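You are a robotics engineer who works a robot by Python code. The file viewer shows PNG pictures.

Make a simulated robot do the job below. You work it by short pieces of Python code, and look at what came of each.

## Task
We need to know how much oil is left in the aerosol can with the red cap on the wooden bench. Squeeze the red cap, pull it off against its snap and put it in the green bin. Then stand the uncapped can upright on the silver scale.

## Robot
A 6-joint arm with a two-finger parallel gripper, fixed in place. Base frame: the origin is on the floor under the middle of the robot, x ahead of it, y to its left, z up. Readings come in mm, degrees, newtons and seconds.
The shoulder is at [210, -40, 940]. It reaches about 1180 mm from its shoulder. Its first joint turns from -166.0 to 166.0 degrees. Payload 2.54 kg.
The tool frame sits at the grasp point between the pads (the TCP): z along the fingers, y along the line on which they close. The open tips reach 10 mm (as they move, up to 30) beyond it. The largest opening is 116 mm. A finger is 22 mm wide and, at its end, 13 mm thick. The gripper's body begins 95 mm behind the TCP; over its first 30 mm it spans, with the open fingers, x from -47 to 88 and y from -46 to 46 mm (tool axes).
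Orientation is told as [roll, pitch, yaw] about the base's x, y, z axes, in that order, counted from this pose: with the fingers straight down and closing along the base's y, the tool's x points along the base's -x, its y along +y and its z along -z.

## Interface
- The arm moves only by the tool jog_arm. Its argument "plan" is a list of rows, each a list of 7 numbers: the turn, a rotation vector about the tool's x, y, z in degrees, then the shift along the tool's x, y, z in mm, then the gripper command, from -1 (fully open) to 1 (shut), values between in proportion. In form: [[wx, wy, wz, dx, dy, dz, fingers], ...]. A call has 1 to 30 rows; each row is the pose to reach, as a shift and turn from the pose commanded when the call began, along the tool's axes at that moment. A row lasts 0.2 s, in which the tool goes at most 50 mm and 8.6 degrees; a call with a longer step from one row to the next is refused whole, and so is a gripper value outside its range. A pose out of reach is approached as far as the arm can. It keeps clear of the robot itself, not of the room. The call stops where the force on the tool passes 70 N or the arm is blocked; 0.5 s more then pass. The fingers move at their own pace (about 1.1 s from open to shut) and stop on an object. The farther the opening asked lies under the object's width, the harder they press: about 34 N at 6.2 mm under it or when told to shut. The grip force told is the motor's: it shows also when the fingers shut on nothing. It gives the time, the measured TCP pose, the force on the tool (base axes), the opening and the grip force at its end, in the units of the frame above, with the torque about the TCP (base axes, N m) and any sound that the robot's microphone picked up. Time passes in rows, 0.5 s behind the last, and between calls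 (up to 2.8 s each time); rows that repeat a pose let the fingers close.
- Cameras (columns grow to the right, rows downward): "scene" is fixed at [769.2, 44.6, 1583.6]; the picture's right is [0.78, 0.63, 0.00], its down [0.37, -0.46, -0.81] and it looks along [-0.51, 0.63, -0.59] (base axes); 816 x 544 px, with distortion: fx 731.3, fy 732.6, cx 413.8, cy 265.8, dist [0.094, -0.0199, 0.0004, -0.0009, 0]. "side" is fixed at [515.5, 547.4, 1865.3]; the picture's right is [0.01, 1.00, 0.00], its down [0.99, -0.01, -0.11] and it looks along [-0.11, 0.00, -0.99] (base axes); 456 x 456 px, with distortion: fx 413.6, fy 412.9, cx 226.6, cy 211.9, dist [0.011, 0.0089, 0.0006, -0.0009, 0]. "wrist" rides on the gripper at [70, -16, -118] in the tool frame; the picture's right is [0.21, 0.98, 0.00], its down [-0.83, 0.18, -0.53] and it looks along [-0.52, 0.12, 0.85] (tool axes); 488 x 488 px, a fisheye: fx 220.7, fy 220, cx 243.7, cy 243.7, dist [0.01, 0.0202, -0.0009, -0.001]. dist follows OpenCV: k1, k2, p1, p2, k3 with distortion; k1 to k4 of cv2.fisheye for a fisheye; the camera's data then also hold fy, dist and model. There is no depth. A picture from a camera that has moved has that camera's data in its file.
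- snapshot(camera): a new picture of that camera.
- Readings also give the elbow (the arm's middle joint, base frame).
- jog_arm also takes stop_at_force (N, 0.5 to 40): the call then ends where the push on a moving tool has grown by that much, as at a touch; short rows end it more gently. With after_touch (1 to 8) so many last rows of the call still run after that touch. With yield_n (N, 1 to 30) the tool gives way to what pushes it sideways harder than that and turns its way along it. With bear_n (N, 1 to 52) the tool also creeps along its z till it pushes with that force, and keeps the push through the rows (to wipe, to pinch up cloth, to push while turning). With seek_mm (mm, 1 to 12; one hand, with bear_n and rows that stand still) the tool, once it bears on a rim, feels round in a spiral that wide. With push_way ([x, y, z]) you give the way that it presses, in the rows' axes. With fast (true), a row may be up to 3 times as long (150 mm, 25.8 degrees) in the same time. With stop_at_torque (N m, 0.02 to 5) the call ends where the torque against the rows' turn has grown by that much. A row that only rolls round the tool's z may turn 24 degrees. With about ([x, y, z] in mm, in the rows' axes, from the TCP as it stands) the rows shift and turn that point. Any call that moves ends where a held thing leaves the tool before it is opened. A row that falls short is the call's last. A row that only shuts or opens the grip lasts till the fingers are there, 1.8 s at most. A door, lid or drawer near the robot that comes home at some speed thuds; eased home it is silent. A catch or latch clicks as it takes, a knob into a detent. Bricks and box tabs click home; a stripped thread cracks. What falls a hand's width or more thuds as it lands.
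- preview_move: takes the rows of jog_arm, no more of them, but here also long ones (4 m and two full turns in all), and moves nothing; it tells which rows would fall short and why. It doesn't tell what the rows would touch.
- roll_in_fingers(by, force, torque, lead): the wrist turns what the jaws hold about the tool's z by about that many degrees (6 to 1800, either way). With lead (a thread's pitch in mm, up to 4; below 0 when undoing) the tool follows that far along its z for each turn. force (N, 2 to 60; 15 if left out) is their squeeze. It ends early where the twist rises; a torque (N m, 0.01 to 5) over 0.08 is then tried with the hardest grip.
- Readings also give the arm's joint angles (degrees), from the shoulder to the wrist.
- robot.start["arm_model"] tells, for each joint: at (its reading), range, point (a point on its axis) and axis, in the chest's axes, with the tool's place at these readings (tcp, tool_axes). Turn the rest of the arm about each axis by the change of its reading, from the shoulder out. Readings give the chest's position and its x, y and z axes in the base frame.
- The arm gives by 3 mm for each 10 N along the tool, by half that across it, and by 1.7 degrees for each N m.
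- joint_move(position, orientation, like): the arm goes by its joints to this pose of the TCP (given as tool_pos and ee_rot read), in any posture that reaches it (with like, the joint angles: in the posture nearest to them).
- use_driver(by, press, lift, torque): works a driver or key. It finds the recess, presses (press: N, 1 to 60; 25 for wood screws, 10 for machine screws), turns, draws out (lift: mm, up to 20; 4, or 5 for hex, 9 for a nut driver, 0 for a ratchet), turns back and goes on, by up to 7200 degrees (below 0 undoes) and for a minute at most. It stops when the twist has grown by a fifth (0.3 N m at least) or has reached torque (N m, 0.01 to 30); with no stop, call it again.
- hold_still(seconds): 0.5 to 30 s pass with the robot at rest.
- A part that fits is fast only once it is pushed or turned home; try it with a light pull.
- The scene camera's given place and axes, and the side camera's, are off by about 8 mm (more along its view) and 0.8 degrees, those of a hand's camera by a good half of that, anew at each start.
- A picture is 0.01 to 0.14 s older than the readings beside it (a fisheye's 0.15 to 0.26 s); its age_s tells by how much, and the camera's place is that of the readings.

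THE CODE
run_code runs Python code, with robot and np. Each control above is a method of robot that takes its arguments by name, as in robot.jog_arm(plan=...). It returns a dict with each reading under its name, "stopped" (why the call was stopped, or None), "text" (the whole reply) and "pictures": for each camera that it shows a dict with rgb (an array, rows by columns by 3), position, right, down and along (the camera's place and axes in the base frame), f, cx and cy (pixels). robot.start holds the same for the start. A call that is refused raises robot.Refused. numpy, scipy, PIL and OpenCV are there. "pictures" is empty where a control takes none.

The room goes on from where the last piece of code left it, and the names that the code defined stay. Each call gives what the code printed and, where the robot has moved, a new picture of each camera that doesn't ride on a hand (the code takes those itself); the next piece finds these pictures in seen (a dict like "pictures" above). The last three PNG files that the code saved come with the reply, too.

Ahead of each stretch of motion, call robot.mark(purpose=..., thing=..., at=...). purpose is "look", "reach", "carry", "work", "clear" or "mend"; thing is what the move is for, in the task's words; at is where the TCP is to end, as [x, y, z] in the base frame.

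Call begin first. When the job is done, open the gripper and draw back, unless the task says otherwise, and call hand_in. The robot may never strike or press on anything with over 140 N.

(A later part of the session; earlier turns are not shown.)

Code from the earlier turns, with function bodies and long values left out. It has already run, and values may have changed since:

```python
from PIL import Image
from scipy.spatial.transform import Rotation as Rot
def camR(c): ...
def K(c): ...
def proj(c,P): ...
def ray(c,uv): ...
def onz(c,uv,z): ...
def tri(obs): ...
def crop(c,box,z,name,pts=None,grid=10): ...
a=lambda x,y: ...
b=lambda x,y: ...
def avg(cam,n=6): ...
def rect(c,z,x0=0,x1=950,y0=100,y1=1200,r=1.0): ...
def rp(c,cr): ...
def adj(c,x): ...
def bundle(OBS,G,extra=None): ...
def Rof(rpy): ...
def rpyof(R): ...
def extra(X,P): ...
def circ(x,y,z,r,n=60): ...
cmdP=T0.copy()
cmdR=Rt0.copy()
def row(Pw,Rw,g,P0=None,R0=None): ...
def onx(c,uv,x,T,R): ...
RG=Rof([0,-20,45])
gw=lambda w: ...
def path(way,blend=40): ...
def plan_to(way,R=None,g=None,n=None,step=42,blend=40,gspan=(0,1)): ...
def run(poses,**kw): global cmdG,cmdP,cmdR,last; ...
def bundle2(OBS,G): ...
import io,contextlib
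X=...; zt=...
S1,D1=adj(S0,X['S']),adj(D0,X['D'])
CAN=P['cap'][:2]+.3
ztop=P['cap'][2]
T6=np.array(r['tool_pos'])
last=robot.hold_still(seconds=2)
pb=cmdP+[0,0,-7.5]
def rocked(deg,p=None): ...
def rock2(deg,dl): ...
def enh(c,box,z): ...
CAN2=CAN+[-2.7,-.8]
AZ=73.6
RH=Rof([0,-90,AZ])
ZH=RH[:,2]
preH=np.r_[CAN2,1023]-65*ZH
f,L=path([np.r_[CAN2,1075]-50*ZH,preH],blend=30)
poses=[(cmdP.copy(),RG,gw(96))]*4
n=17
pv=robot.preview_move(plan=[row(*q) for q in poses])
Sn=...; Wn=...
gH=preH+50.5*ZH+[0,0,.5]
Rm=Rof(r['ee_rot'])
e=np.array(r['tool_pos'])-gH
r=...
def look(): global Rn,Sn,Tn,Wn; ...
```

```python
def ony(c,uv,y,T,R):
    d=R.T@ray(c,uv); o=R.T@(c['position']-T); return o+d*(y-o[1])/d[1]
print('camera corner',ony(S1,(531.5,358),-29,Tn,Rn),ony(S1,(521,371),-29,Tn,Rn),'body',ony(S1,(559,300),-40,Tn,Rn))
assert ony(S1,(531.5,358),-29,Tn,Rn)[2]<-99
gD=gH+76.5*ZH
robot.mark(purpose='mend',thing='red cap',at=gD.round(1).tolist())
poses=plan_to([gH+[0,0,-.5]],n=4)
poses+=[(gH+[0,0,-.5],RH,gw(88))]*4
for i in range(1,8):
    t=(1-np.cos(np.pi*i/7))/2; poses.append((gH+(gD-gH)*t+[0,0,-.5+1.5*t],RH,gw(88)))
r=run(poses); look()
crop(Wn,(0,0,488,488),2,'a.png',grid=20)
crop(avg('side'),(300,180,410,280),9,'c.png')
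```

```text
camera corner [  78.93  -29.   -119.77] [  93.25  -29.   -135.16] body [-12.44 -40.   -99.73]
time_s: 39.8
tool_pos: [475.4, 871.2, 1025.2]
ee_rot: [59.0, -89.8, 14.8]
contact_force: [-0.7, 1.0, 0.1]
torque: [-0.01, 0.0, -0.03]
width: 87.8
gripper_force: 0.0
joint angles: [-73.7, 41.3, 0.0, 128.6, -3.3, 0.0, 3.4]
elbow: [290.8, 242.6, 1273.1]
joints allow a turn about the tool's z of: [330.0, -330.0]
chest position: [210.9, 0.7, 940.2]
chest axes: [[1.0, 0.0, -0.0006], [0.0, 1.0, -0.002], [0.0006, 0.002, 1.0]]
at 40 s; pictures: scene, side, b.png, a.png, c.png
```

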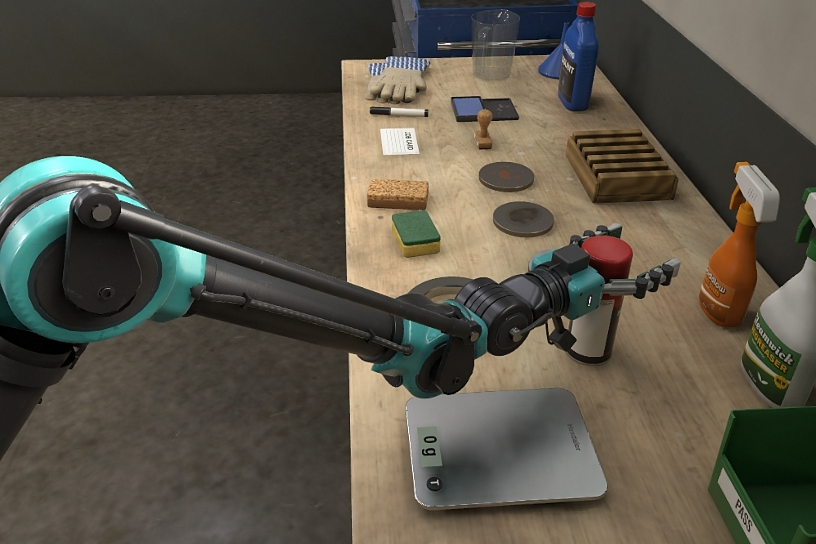

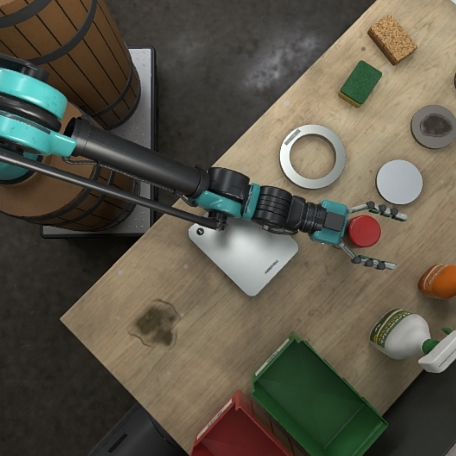

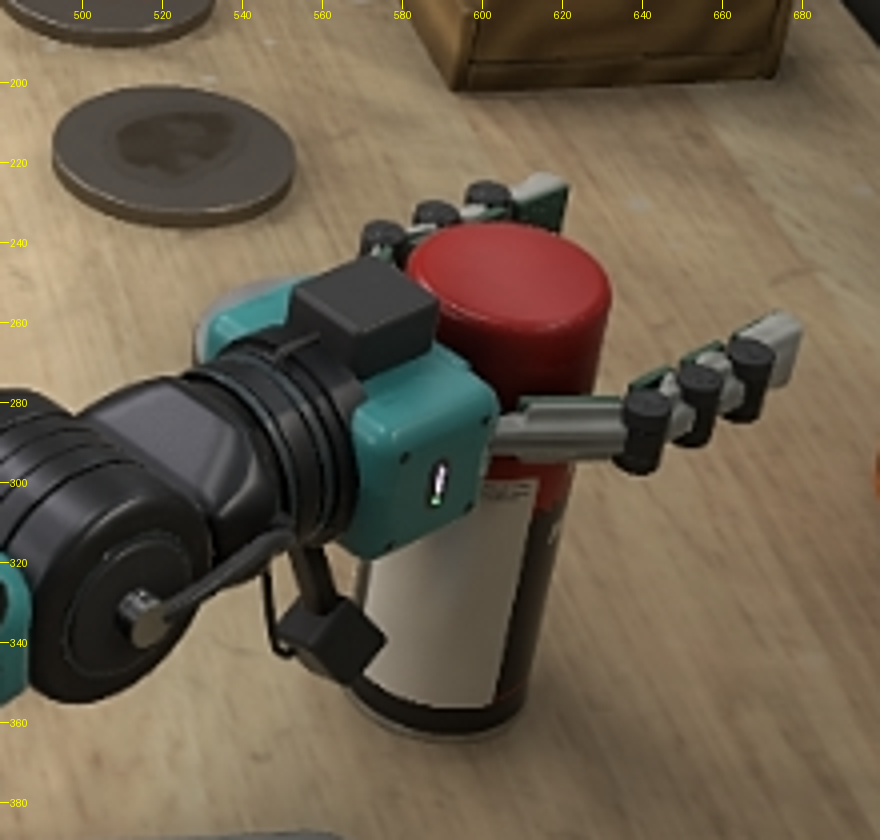

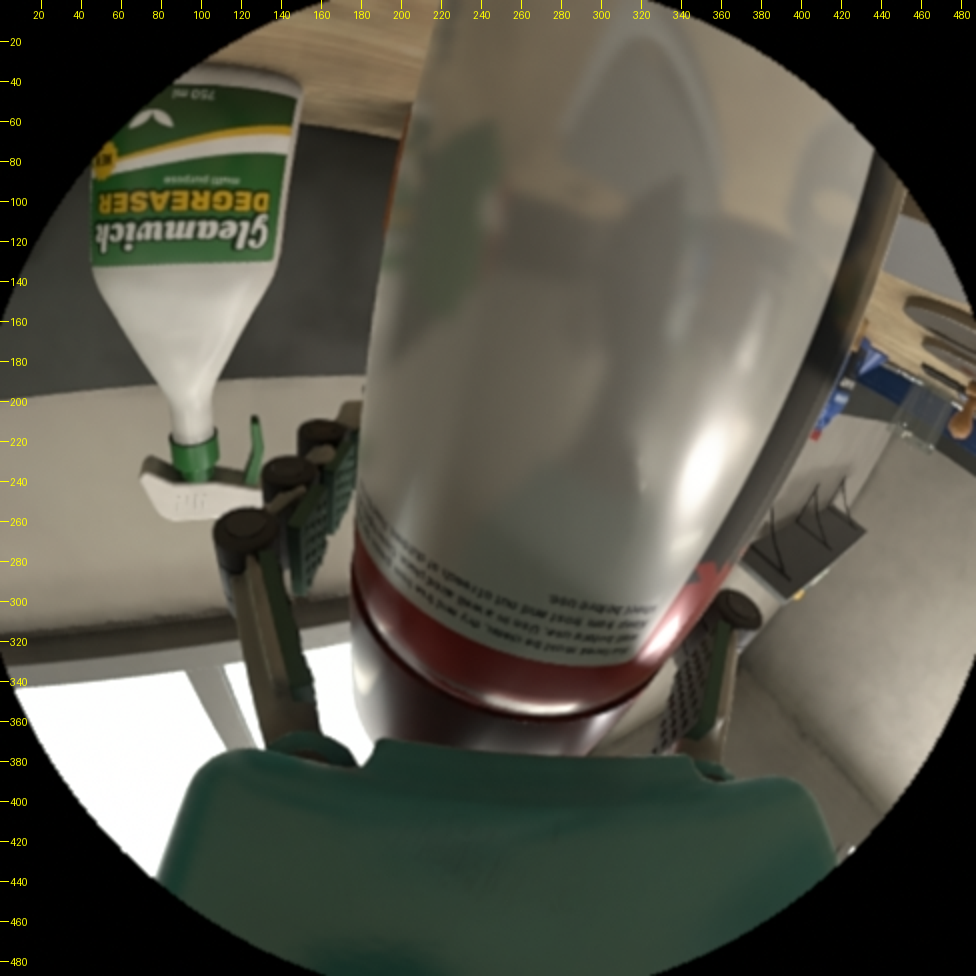

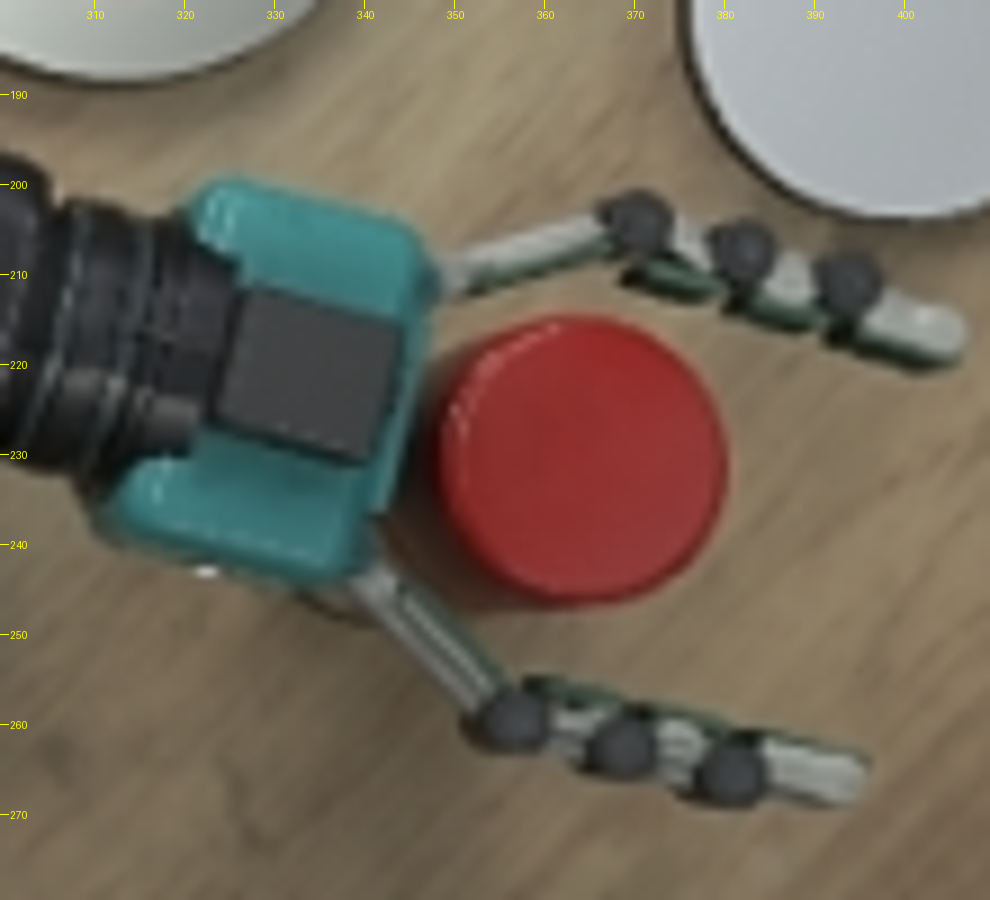

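```python
robot.mark(purpose='work',thing='red cap',at=(Tn+[0,0,7]).round(1).tolist())
r=run([(cmdP,cmdR,1.)]); TD=np.array(r['tool_pos']); pD=cmdP.copy()
Wd=avg('wrist')
r=run(plan_to([cmdP+[0,0,7]],n=4))
look(); crop(Wn,(100,180,420,440),3,'a.png',grid=20); crop(avg('side'),(300,180,410,280),9,'c.png')
```

```text
time_s: 41.4
tool_pos: [477.6, 871.8, 1025.9]
ee_rot: [59.5, -89.5, 14.1]
contact_force: [-0.3, 0.8, 0.0]
mean force: [-0.01, 0.18, -0.22]
torque: [0.07, 0.01, -0.02]
width: 57.1
gripper_force: 26.4
joint angles: [-73.7, 41.2, 0.0, 128.5, -3.2, 0.1, 3.6]
elbow: [293.7, 242.4, 1271.9]
joints allow a turn about the tool's z of: [330.0, -330.0]
chest position: [210.9, 0.7, 940.2]
chest axes: [[1.0, 0.0, -0.0006], [0.0, 1.0, -0.0019], [0.0006, 0.0019, 1.0]]
time_s: 42.6
tool_pos: [476.6, 874.1, 1032.4]
ee_rot: [89.8, -89.7, -15.9]
contact_force: [-0.2, 0.2, -2.8]
torque: [0.12, -0.04, 0.01]
width: 57.1
gripper_force: 26.2
joint angles: [-73.7, 41.0, 0.0, 127.8, -3.2, -0.1, 3.5]
elbow: [290.0, 241.3, 1274.8]
joints allow a turn about the tool's z of: [330.0, -330.0]
chest position: [210.6, 3.1, 939.7]
chest axes: [[1.0, 0.0, -0.0007], [0.0, 1.0, -0.0021], [0.0007, 0.0021, 1.0]]
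at 43 s; pictures: scene, side, b.png, a.png, c.png
```

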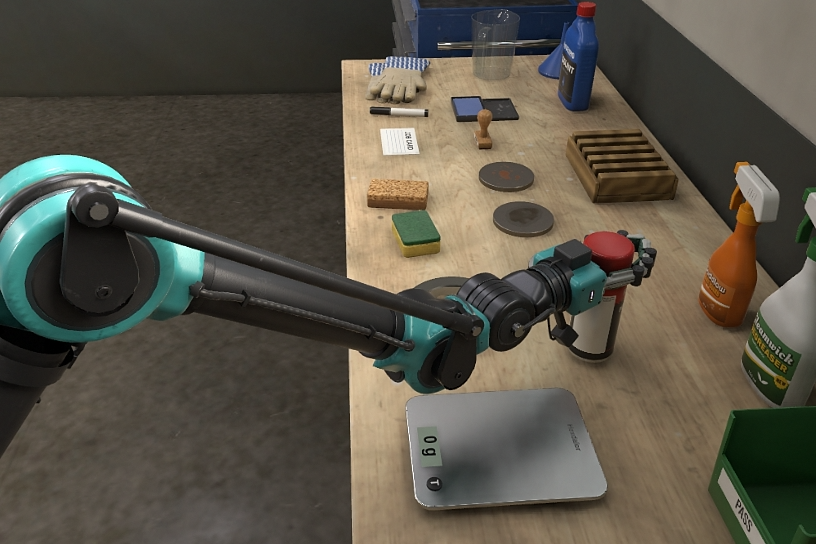

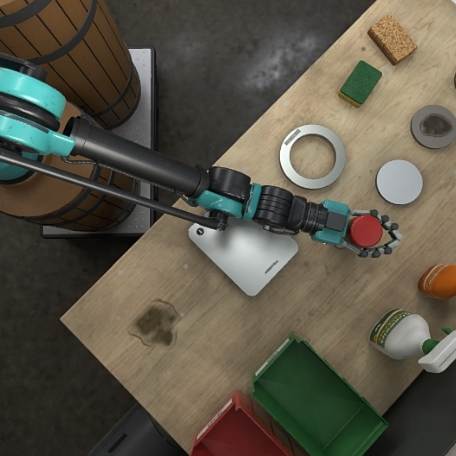

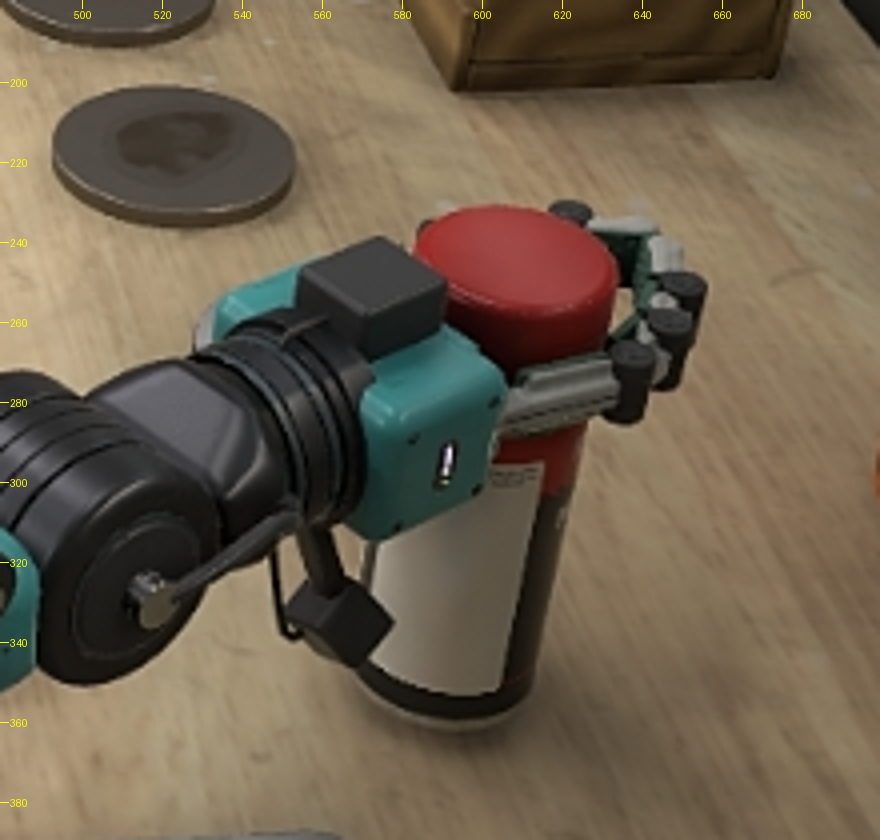

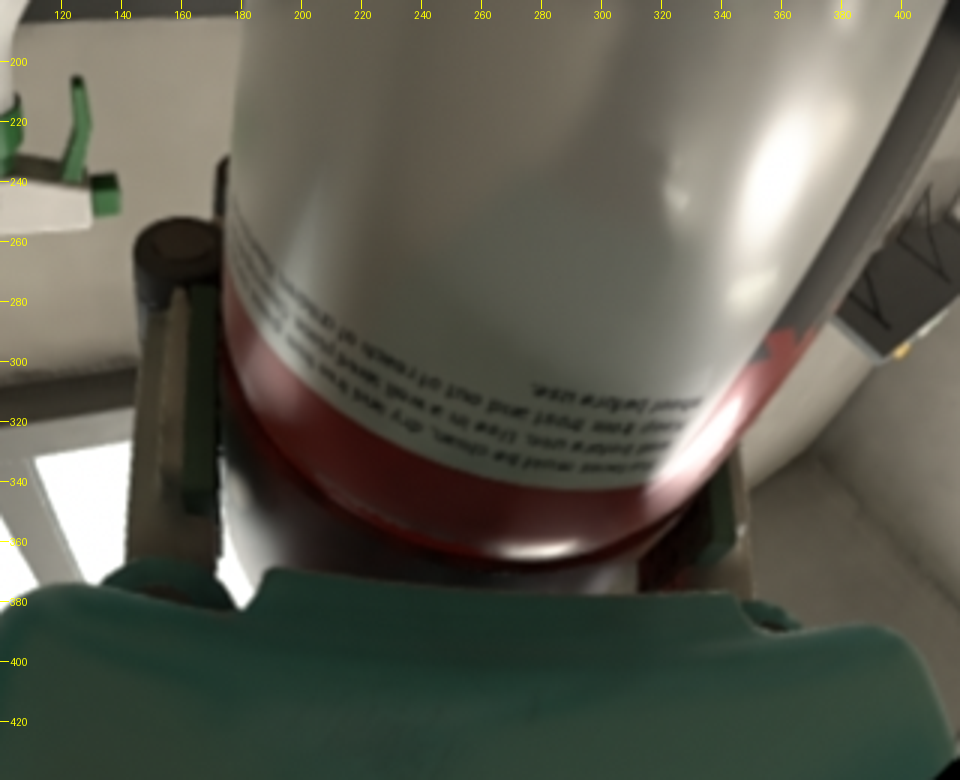

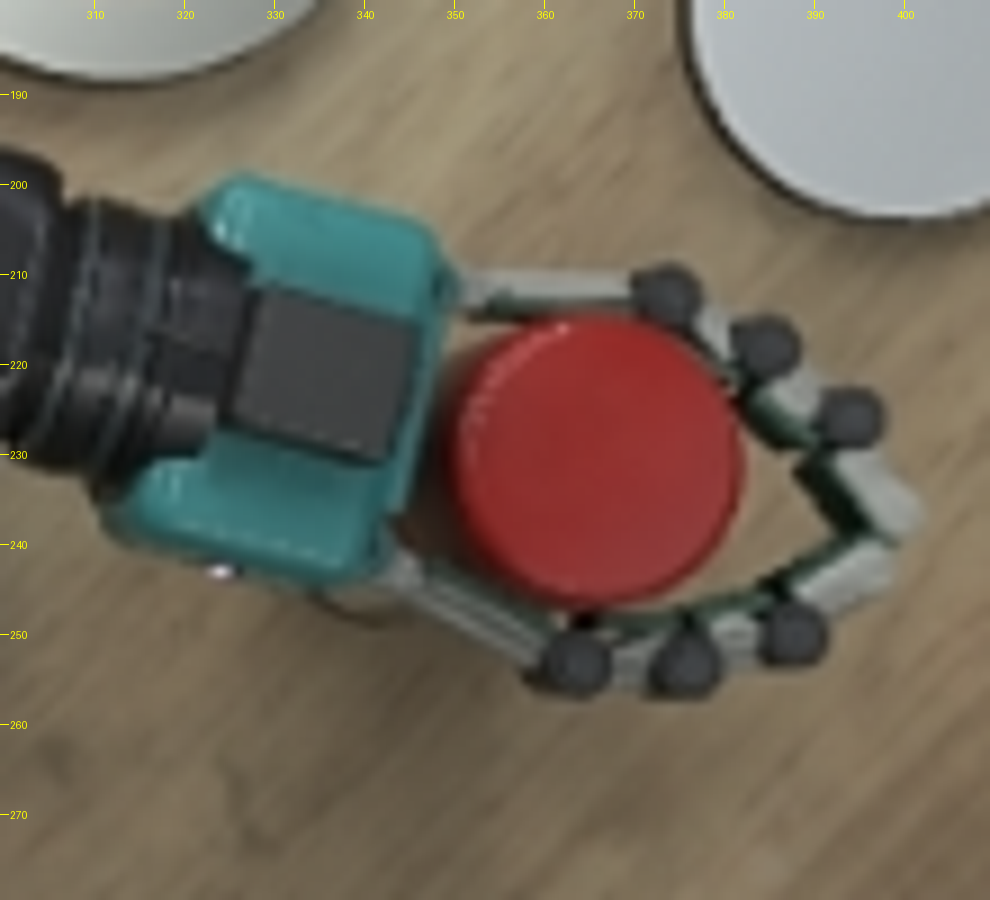

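```python
robot.mark(purpose='mend',thing='red cap',at=(TD+[0,0,2]).round(1).tolist())
def brief(r): print({k:r.get(k) for k in ('time_s','tool_pos','contact_force','mean force','torque','width','gripper_force','stopped')},[l for l in r['text'].split('\n') if 'sound' in l.lower() or 'heard' in l.lower()])
def qrun(poses,**kw):
    with contextlib.redirect_stdout(io.StringIO()): r=run(poses,**kw)
    brief(r); return r
ims=[]
r=qrun(plan_to([pD+[0,0,2]],n=3,g=gw(12))); ims.append(crop(avg('side',3),(330,190,410,270),6,None))
for w_ in (28,44):
    r=qrun([(cmdP,cmdR,gw(w_))]); ims.append(crop(avg('side',3),(330,190,410,270),6,None))
im=Image.new('RGB',(1440,480))
for i,q in enumerate(ims): im.paste(q,(480*i,0))
im.save('c.png'); look(); crop(Wn,(100,180,420,440),3,'a.png',grid=20)
```

```text
{'time_s': 43.4, 'tool_pos': [476.7, 870.7, 1027.2], 'contact_force': [0.2, 0.4, -2.4], 'mean force': None, 'torque': [0.12, -0.04, 0.0], 'width': 57.1, 'gripper_force': 26.4, 'stopped': None} []
{'time_s': 43.8, 'tool_pos': [476.8, 870.5, 1027.2], 'contact_force': [-0.2, 0.2, -2.9], 'mean force': [-0.18, 0.31, -2.22], 'torque': [0.12, 0.0, -0.03], 'width': 57.1, 'gripper_force': 26.1, 'stopped': None} []
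{'time_s': 44.2, 'tool_pos': [476.9, 870.5, 1027.2], 'contact_force': [-0.7, -1.0, -3.2], 'mean force': [-0.01, 0.13, -2.89], 'torque': [0.16, -0.03, -0.01], 'width': 57.1, 'gripper_force': 26.7, 'stopped': None} []
at 44 s; pictures: scene, side, c.png, b.png, a.png
```

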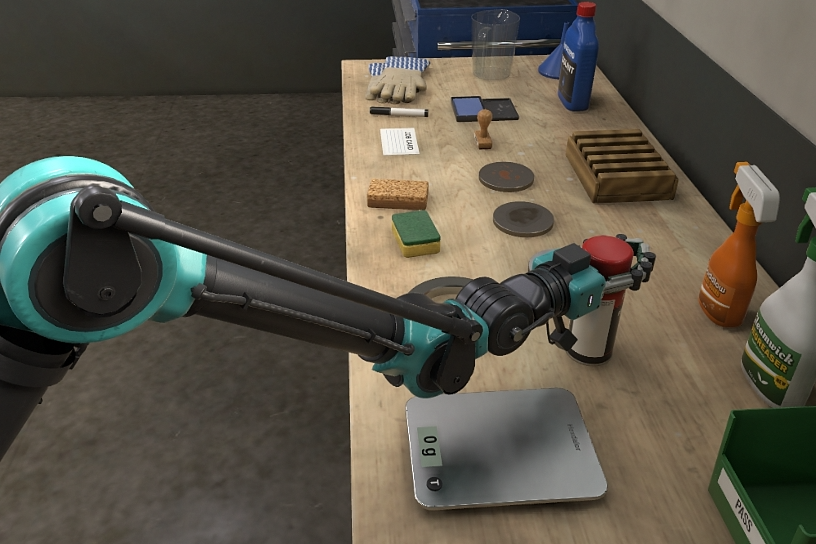

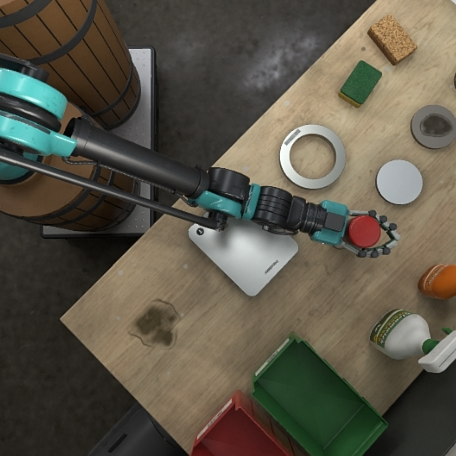

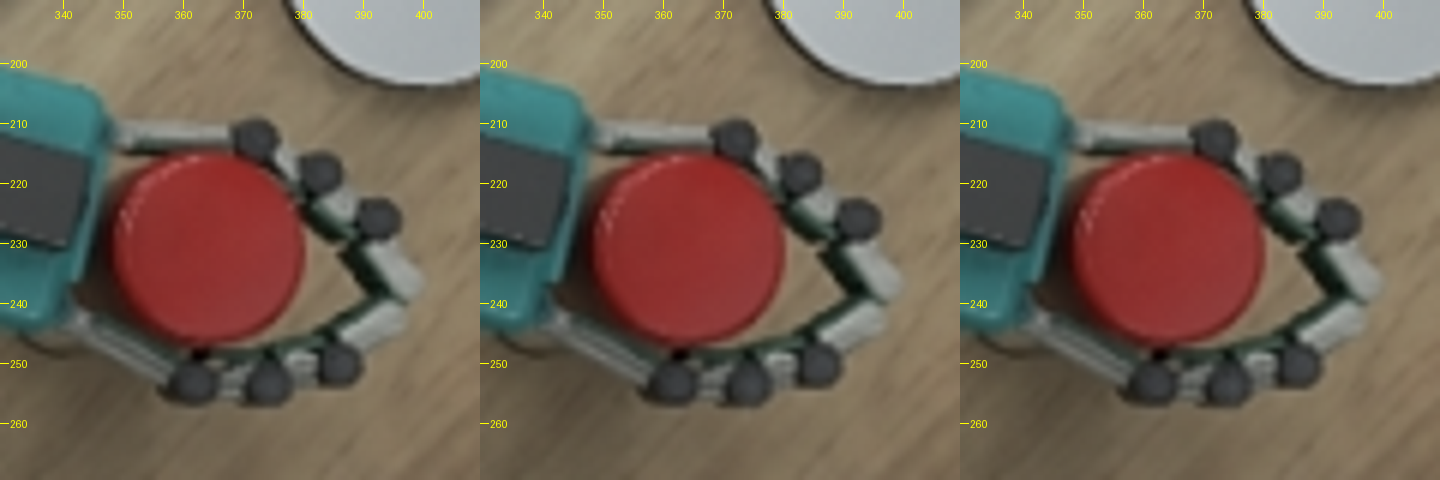

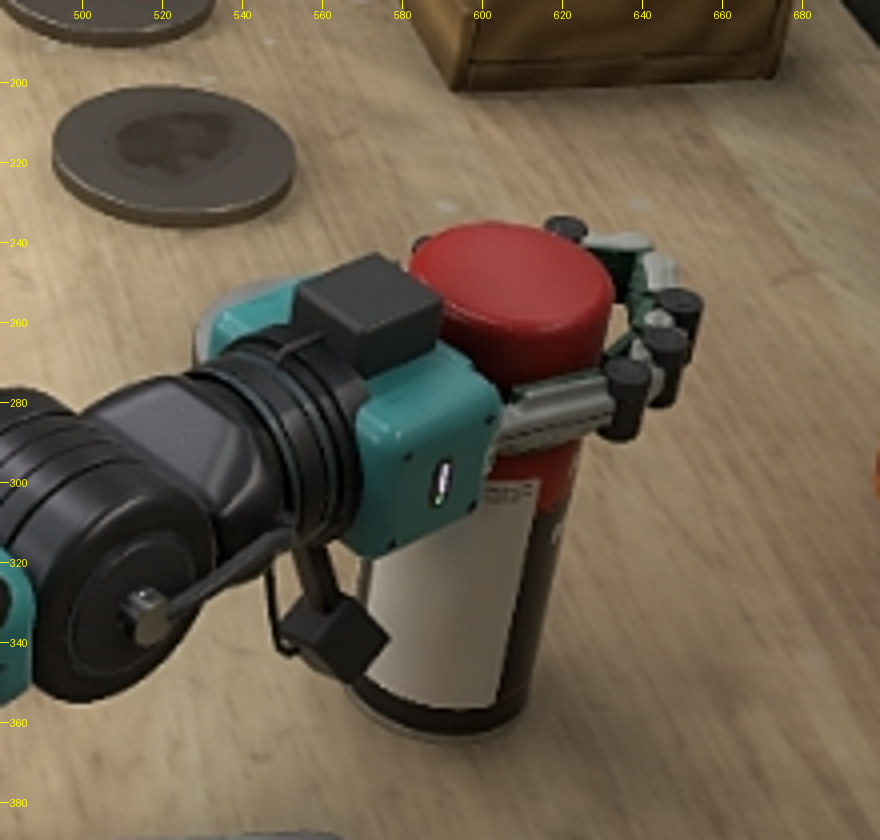

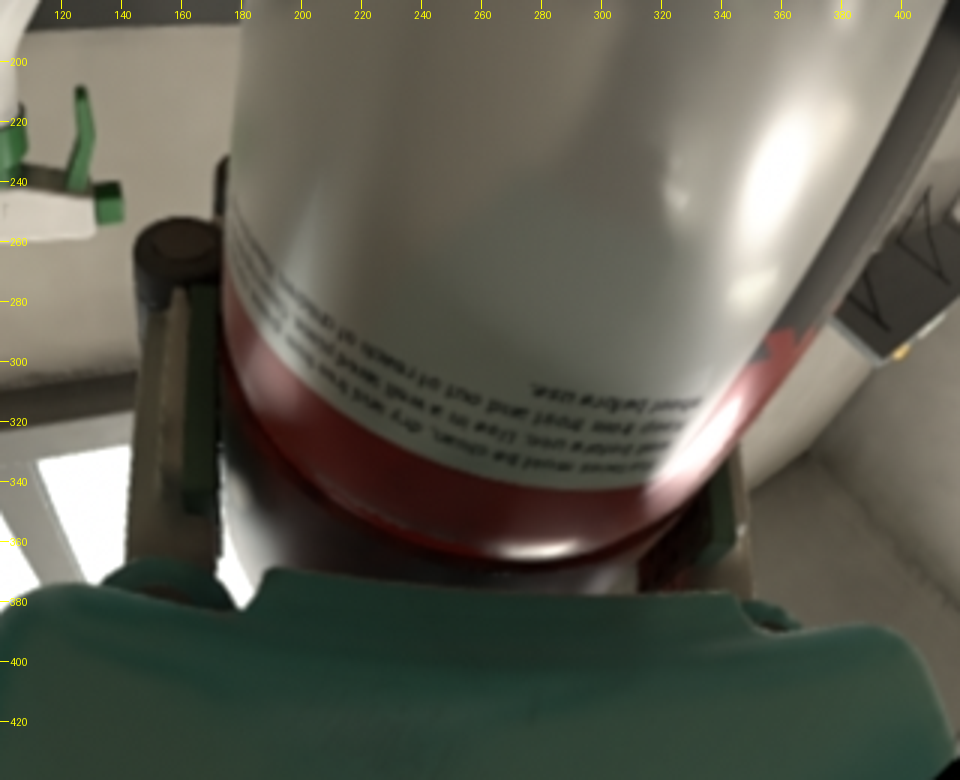

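```python
r=qrun([(cmdP,cmdR,gw(54))])
if r['mean force'][2]<-1.5:
    gH2=gH+[0,0,1.5]+1.0*ZH
    robot.mark(purpose='mend',thing='red cap',at=gH2.round(1).tolist())
    p0=pD+[0,0,-.3]
    poses=[(p0,RH,gw(54))]+[(p0,RH,gw(88))]*6
    r=qrun(poses)
    crop(avg('side',3),(300,180,420,280),6,'c.png')
look()
```

```text
{'time_s': 45.0, 'tool_pos': [477.0, 870.9, 1027.2], 'contact_force': [-1.6, 0.7, -0.5], 'mean force': [0.06, 0.34, -1.59], 'torque': [-0.05, 0.07, -0.03], 'width': 57.8, 'gripper_force': 8.2, 'stopped': None} []
{'time_s': 47.0, 'tool_pos': [475.5, 872.5, 1023.9], 'contact_force': [-0.9, 0.5, -0.6], 'mean force': [0.26, -0.09, -0.02], 'torque': [0.0, -0.02, 0.0], 'width': 87.9, 'gripper_force': 0.1, 'stopped': None} []
at 47 s; pictures: scene, side, c.png, a.png, b.png
```

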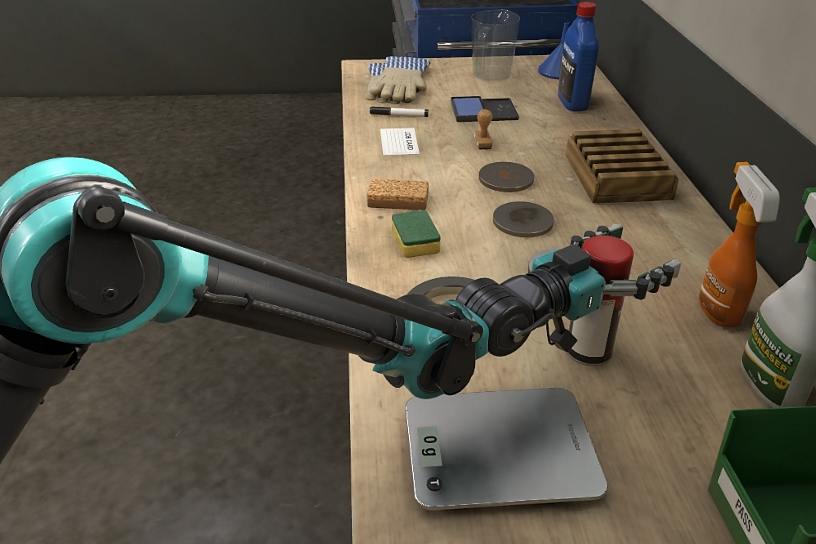

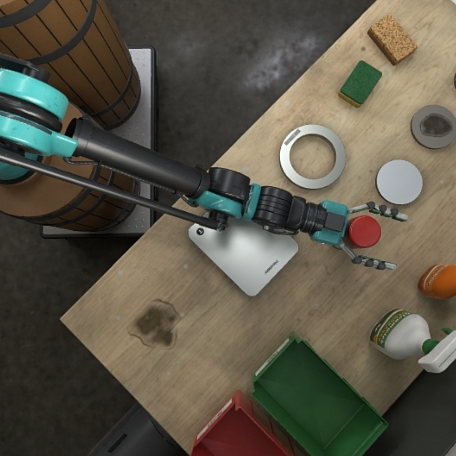

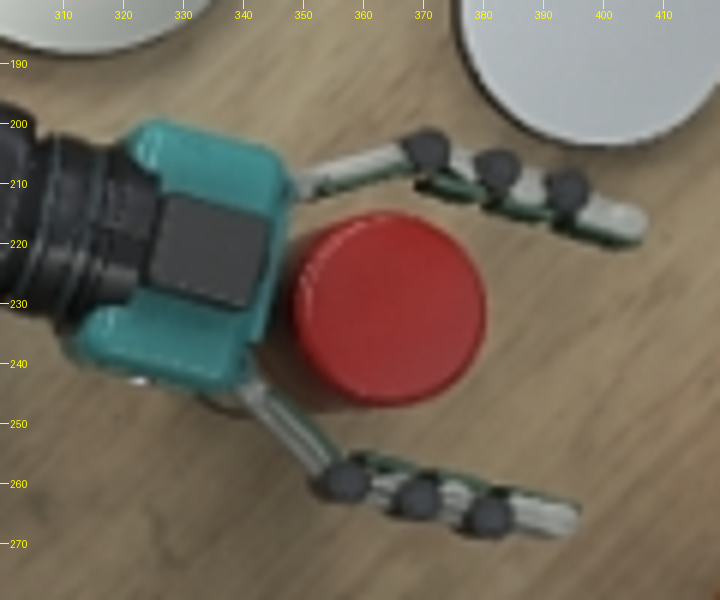

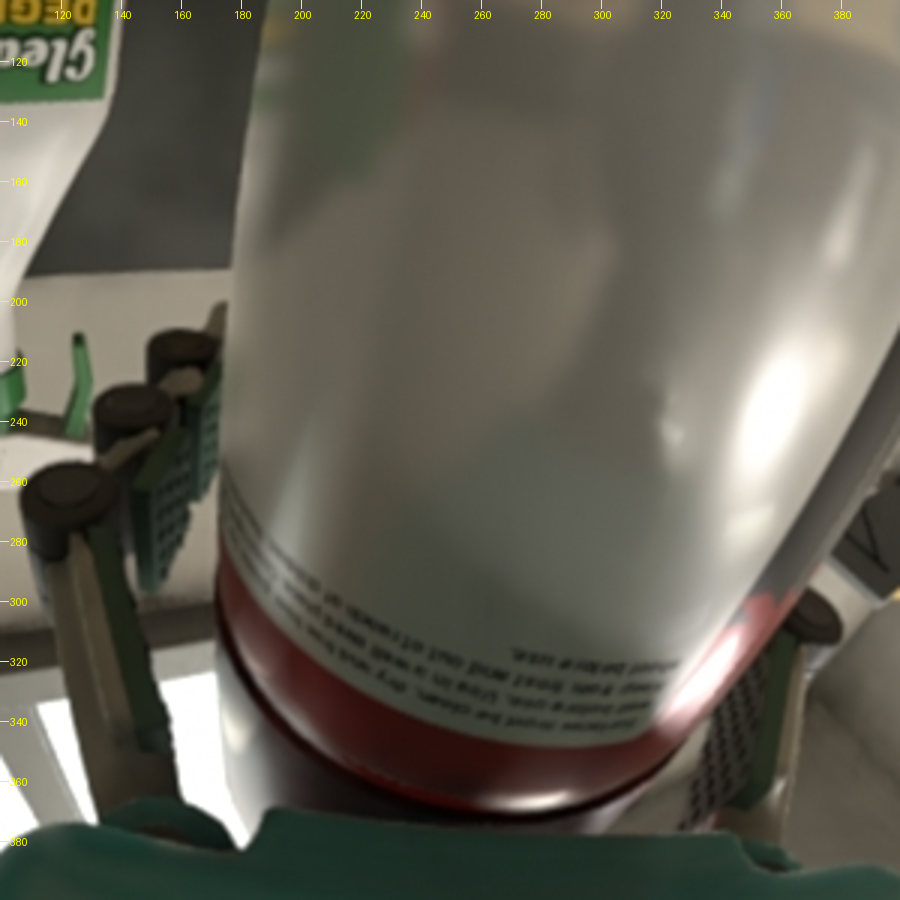

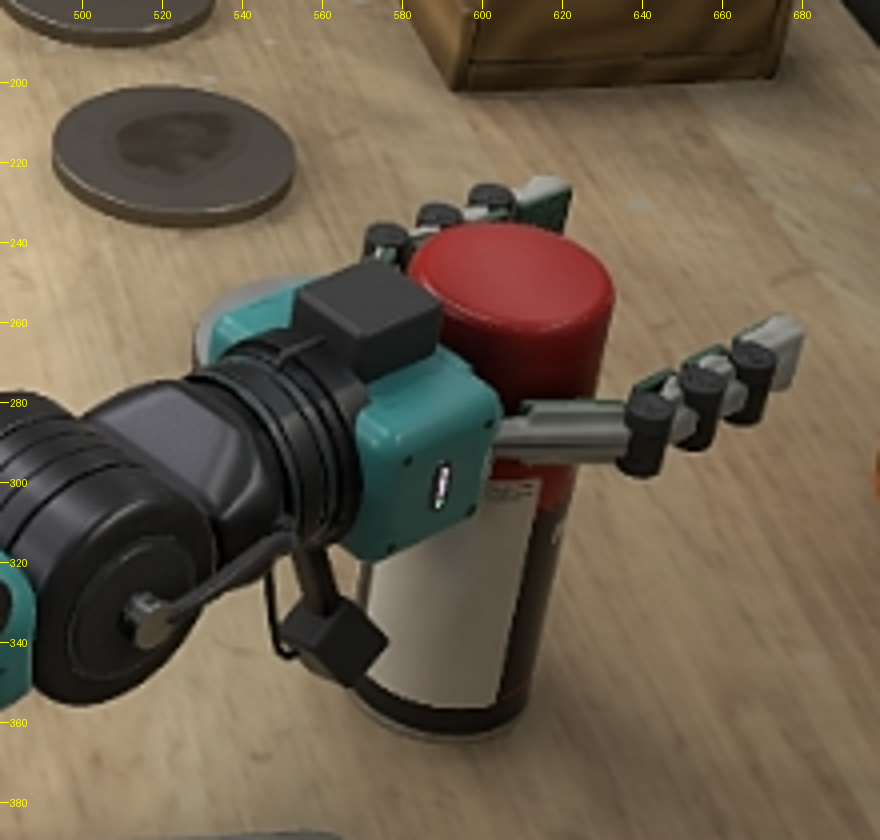

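```python
robot.mark(purpose='mend',thing='red cap',at=gH2.round(1).tolist())
r=qrun(plan_to([gH2],g=gw(78),n=6,gspan=(.5,1)))
robot.mark(purpose='work',thing='red cap',at=(gH2+[0,0,5]).round(1).tolist())
r=run([(cmdP,cmdR,gw(62.5))]); TH=np.array(r['tool_pos'])
Wp=avg('wrist')
r=run(plan_to([cmdP+[0,0,5]],n=3)); look(); crop(Wp,(100,100,400,400),3,'c.png',grid=20)
```

```text
{'time_s': 48.5, 'tool_pos': [453.8, 798.8, 1025.2], 'contact_force': [0.2, 0.2, -0.4], 'mean force': None, 'torque': [0.04, 0.0, -0.01], 'width': 77.5, 'gripper_force': 0.0, 'stopped': None} []
time_s: 49.6
tool_pos: [453.9, 799.3, 1025.3]
ee_rot: [104.7, -89.8, -31.0]
contact_force: [0.3, 0.6, 0.0]
mean force: [0.4, -0.1, 0.43]
torque: [-0.02, 0.03, 0.02]
width: 65.5
gripper_force: 12.8
joint angles: [-73.8, 34.3, 0.0, 135.6, -3.5, -0.1, 3.6]
elbow: [279.2, 200.8, 1306.9]
joints allow a turn about the tool's z of: [330.0, -330.0]
chest position: [210.6, 2.7, 939.7]
chest axes: [[1.0, 0.0, -0.0006], [0.0, 1.0, -0.0017], [0.0006, 0.0017, 1.0]]
time_s: 50.5
tool_pos: [454.8, 799.0, 1027.5]
ee_rot: [53.4, -89.8, 20.5]
contact_force: [0.6, 0.5, -3.4]
torque: [-0.07, 0.03, -0.02]
width: 65.5
gripper_force: 12.0
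joint angles: [-73.8, 33.8, 0.0, 134.9, -3.5, 0.0, 3.6]
elbow: [280.6, 196.3, 1311.9]
joints allow a turn about the tool's z of: [330.0, -330.0]
chest position: [210.6, 2.9, 939.7]
chest axes: [[1.0, 0.0, -0.0006], [0.0, 1.0, -0.0018], [0.0006, 0.0018, 1.0]]
at 51 s; pictures: scene, side, a.png, b.png, c.png
```

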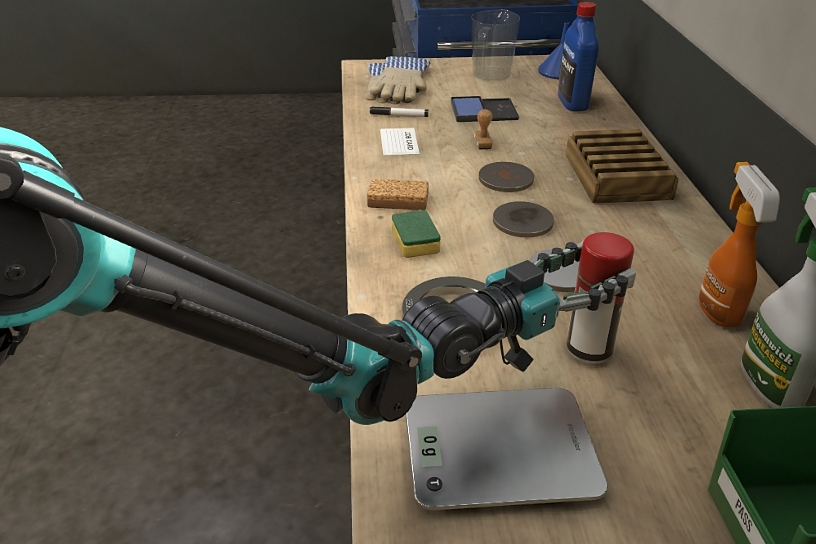

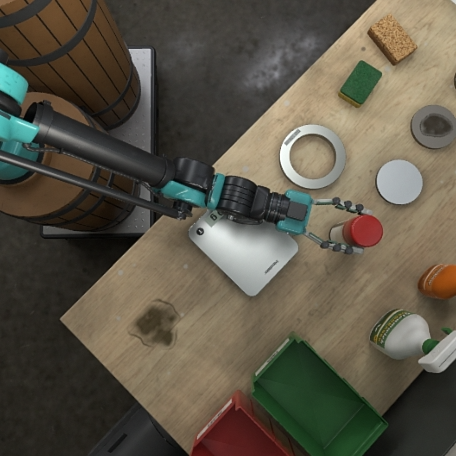

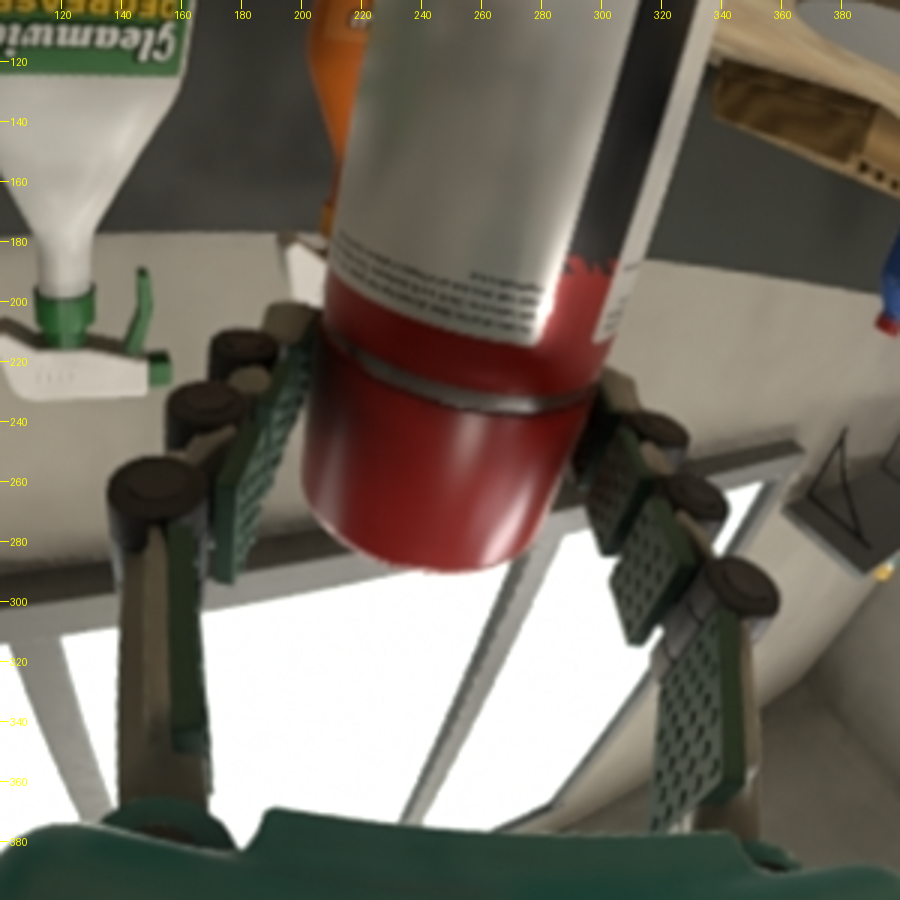

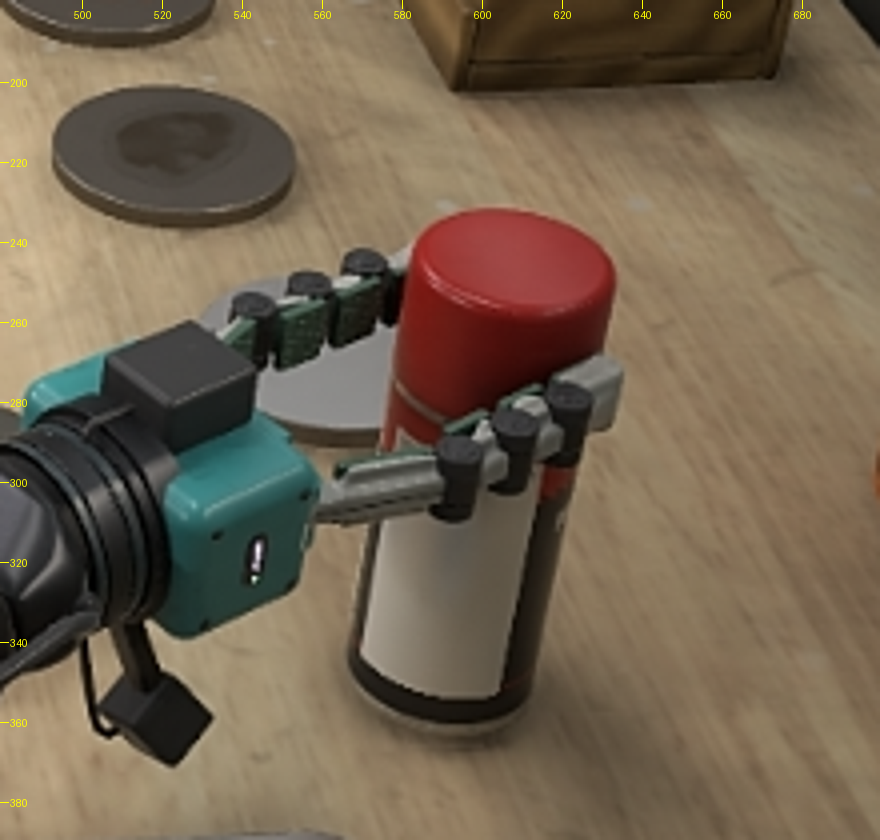

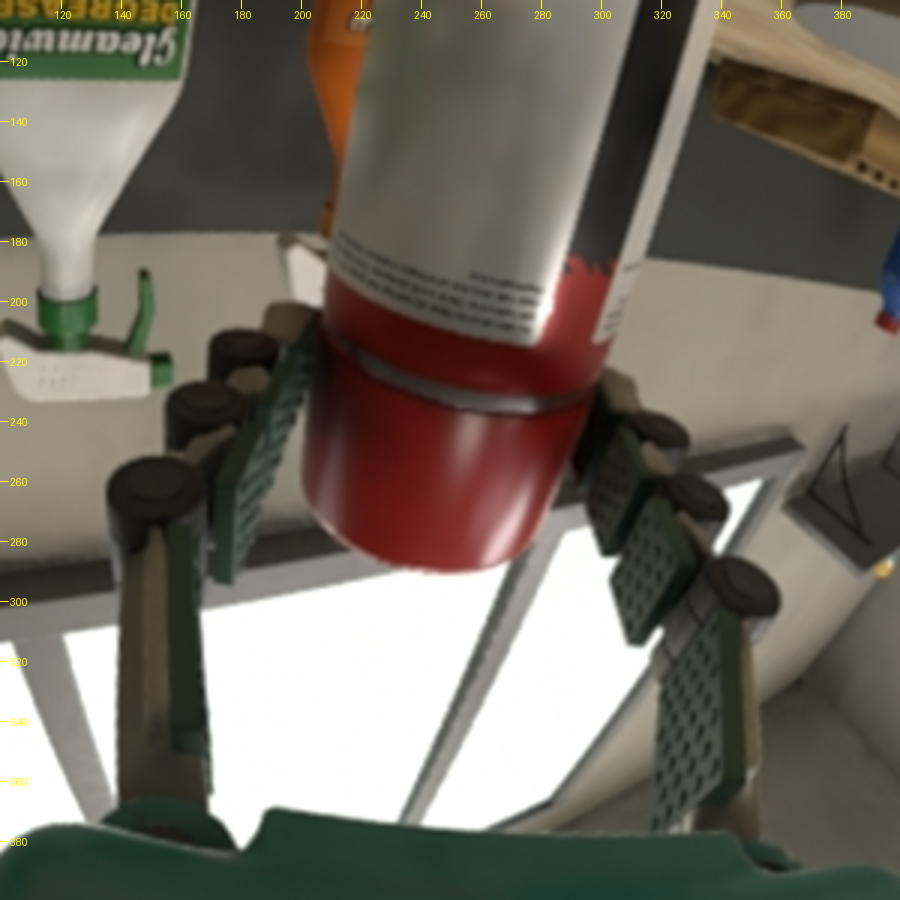

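```python
robot.mark(purpose='work',thing='red cap',at=gH2.round(1).tolist())
def rock3(deg,dl):
    t=np.radians(deg); Q=Rot.from_rotvec(t*ZH).as_matrix()
    return gH2+[0,0,-dl],Q@RH,1.
poses=[rock3(0,-4),rock3(0,-2),rock3(0,0),rock3(0,2),rock3(.5,3.5),rock3(1.5,3.7),rock3(2.5,3.7),rock3(3.5,3.6),rock3(4.5,3.4),rock3(5.3,3.2)]
r=run(poses); look()
```

```text
time_s: 52.7
tool_pos: [456.4, 798.6, 1025.6]
ee_rot: [94.1, -86.8, -20.4]
contact_force: [3.9, -1.9, 10.8]
torque: [-0.15, -1.07, -0.04]
width: 65.2
gripper_force: 32.4
joint angles: [-73.6, 34.4, 0.0, 135.6, -2.0, -0.3, 5.1]
elbow: [282.4, 199.2, 1306.0]
joints allow a turn about the tool's z of: [330.0, -340.0]
chest position: [210.7, 0.9, 938.2]
chest axes: [[1.0, 0.0, -0.0005], [0.0, 1.0, -0.0009], [0.0005, 0.0009, 1.0]]
at 53 s; pictures: scene, side, a.png, b.png
```

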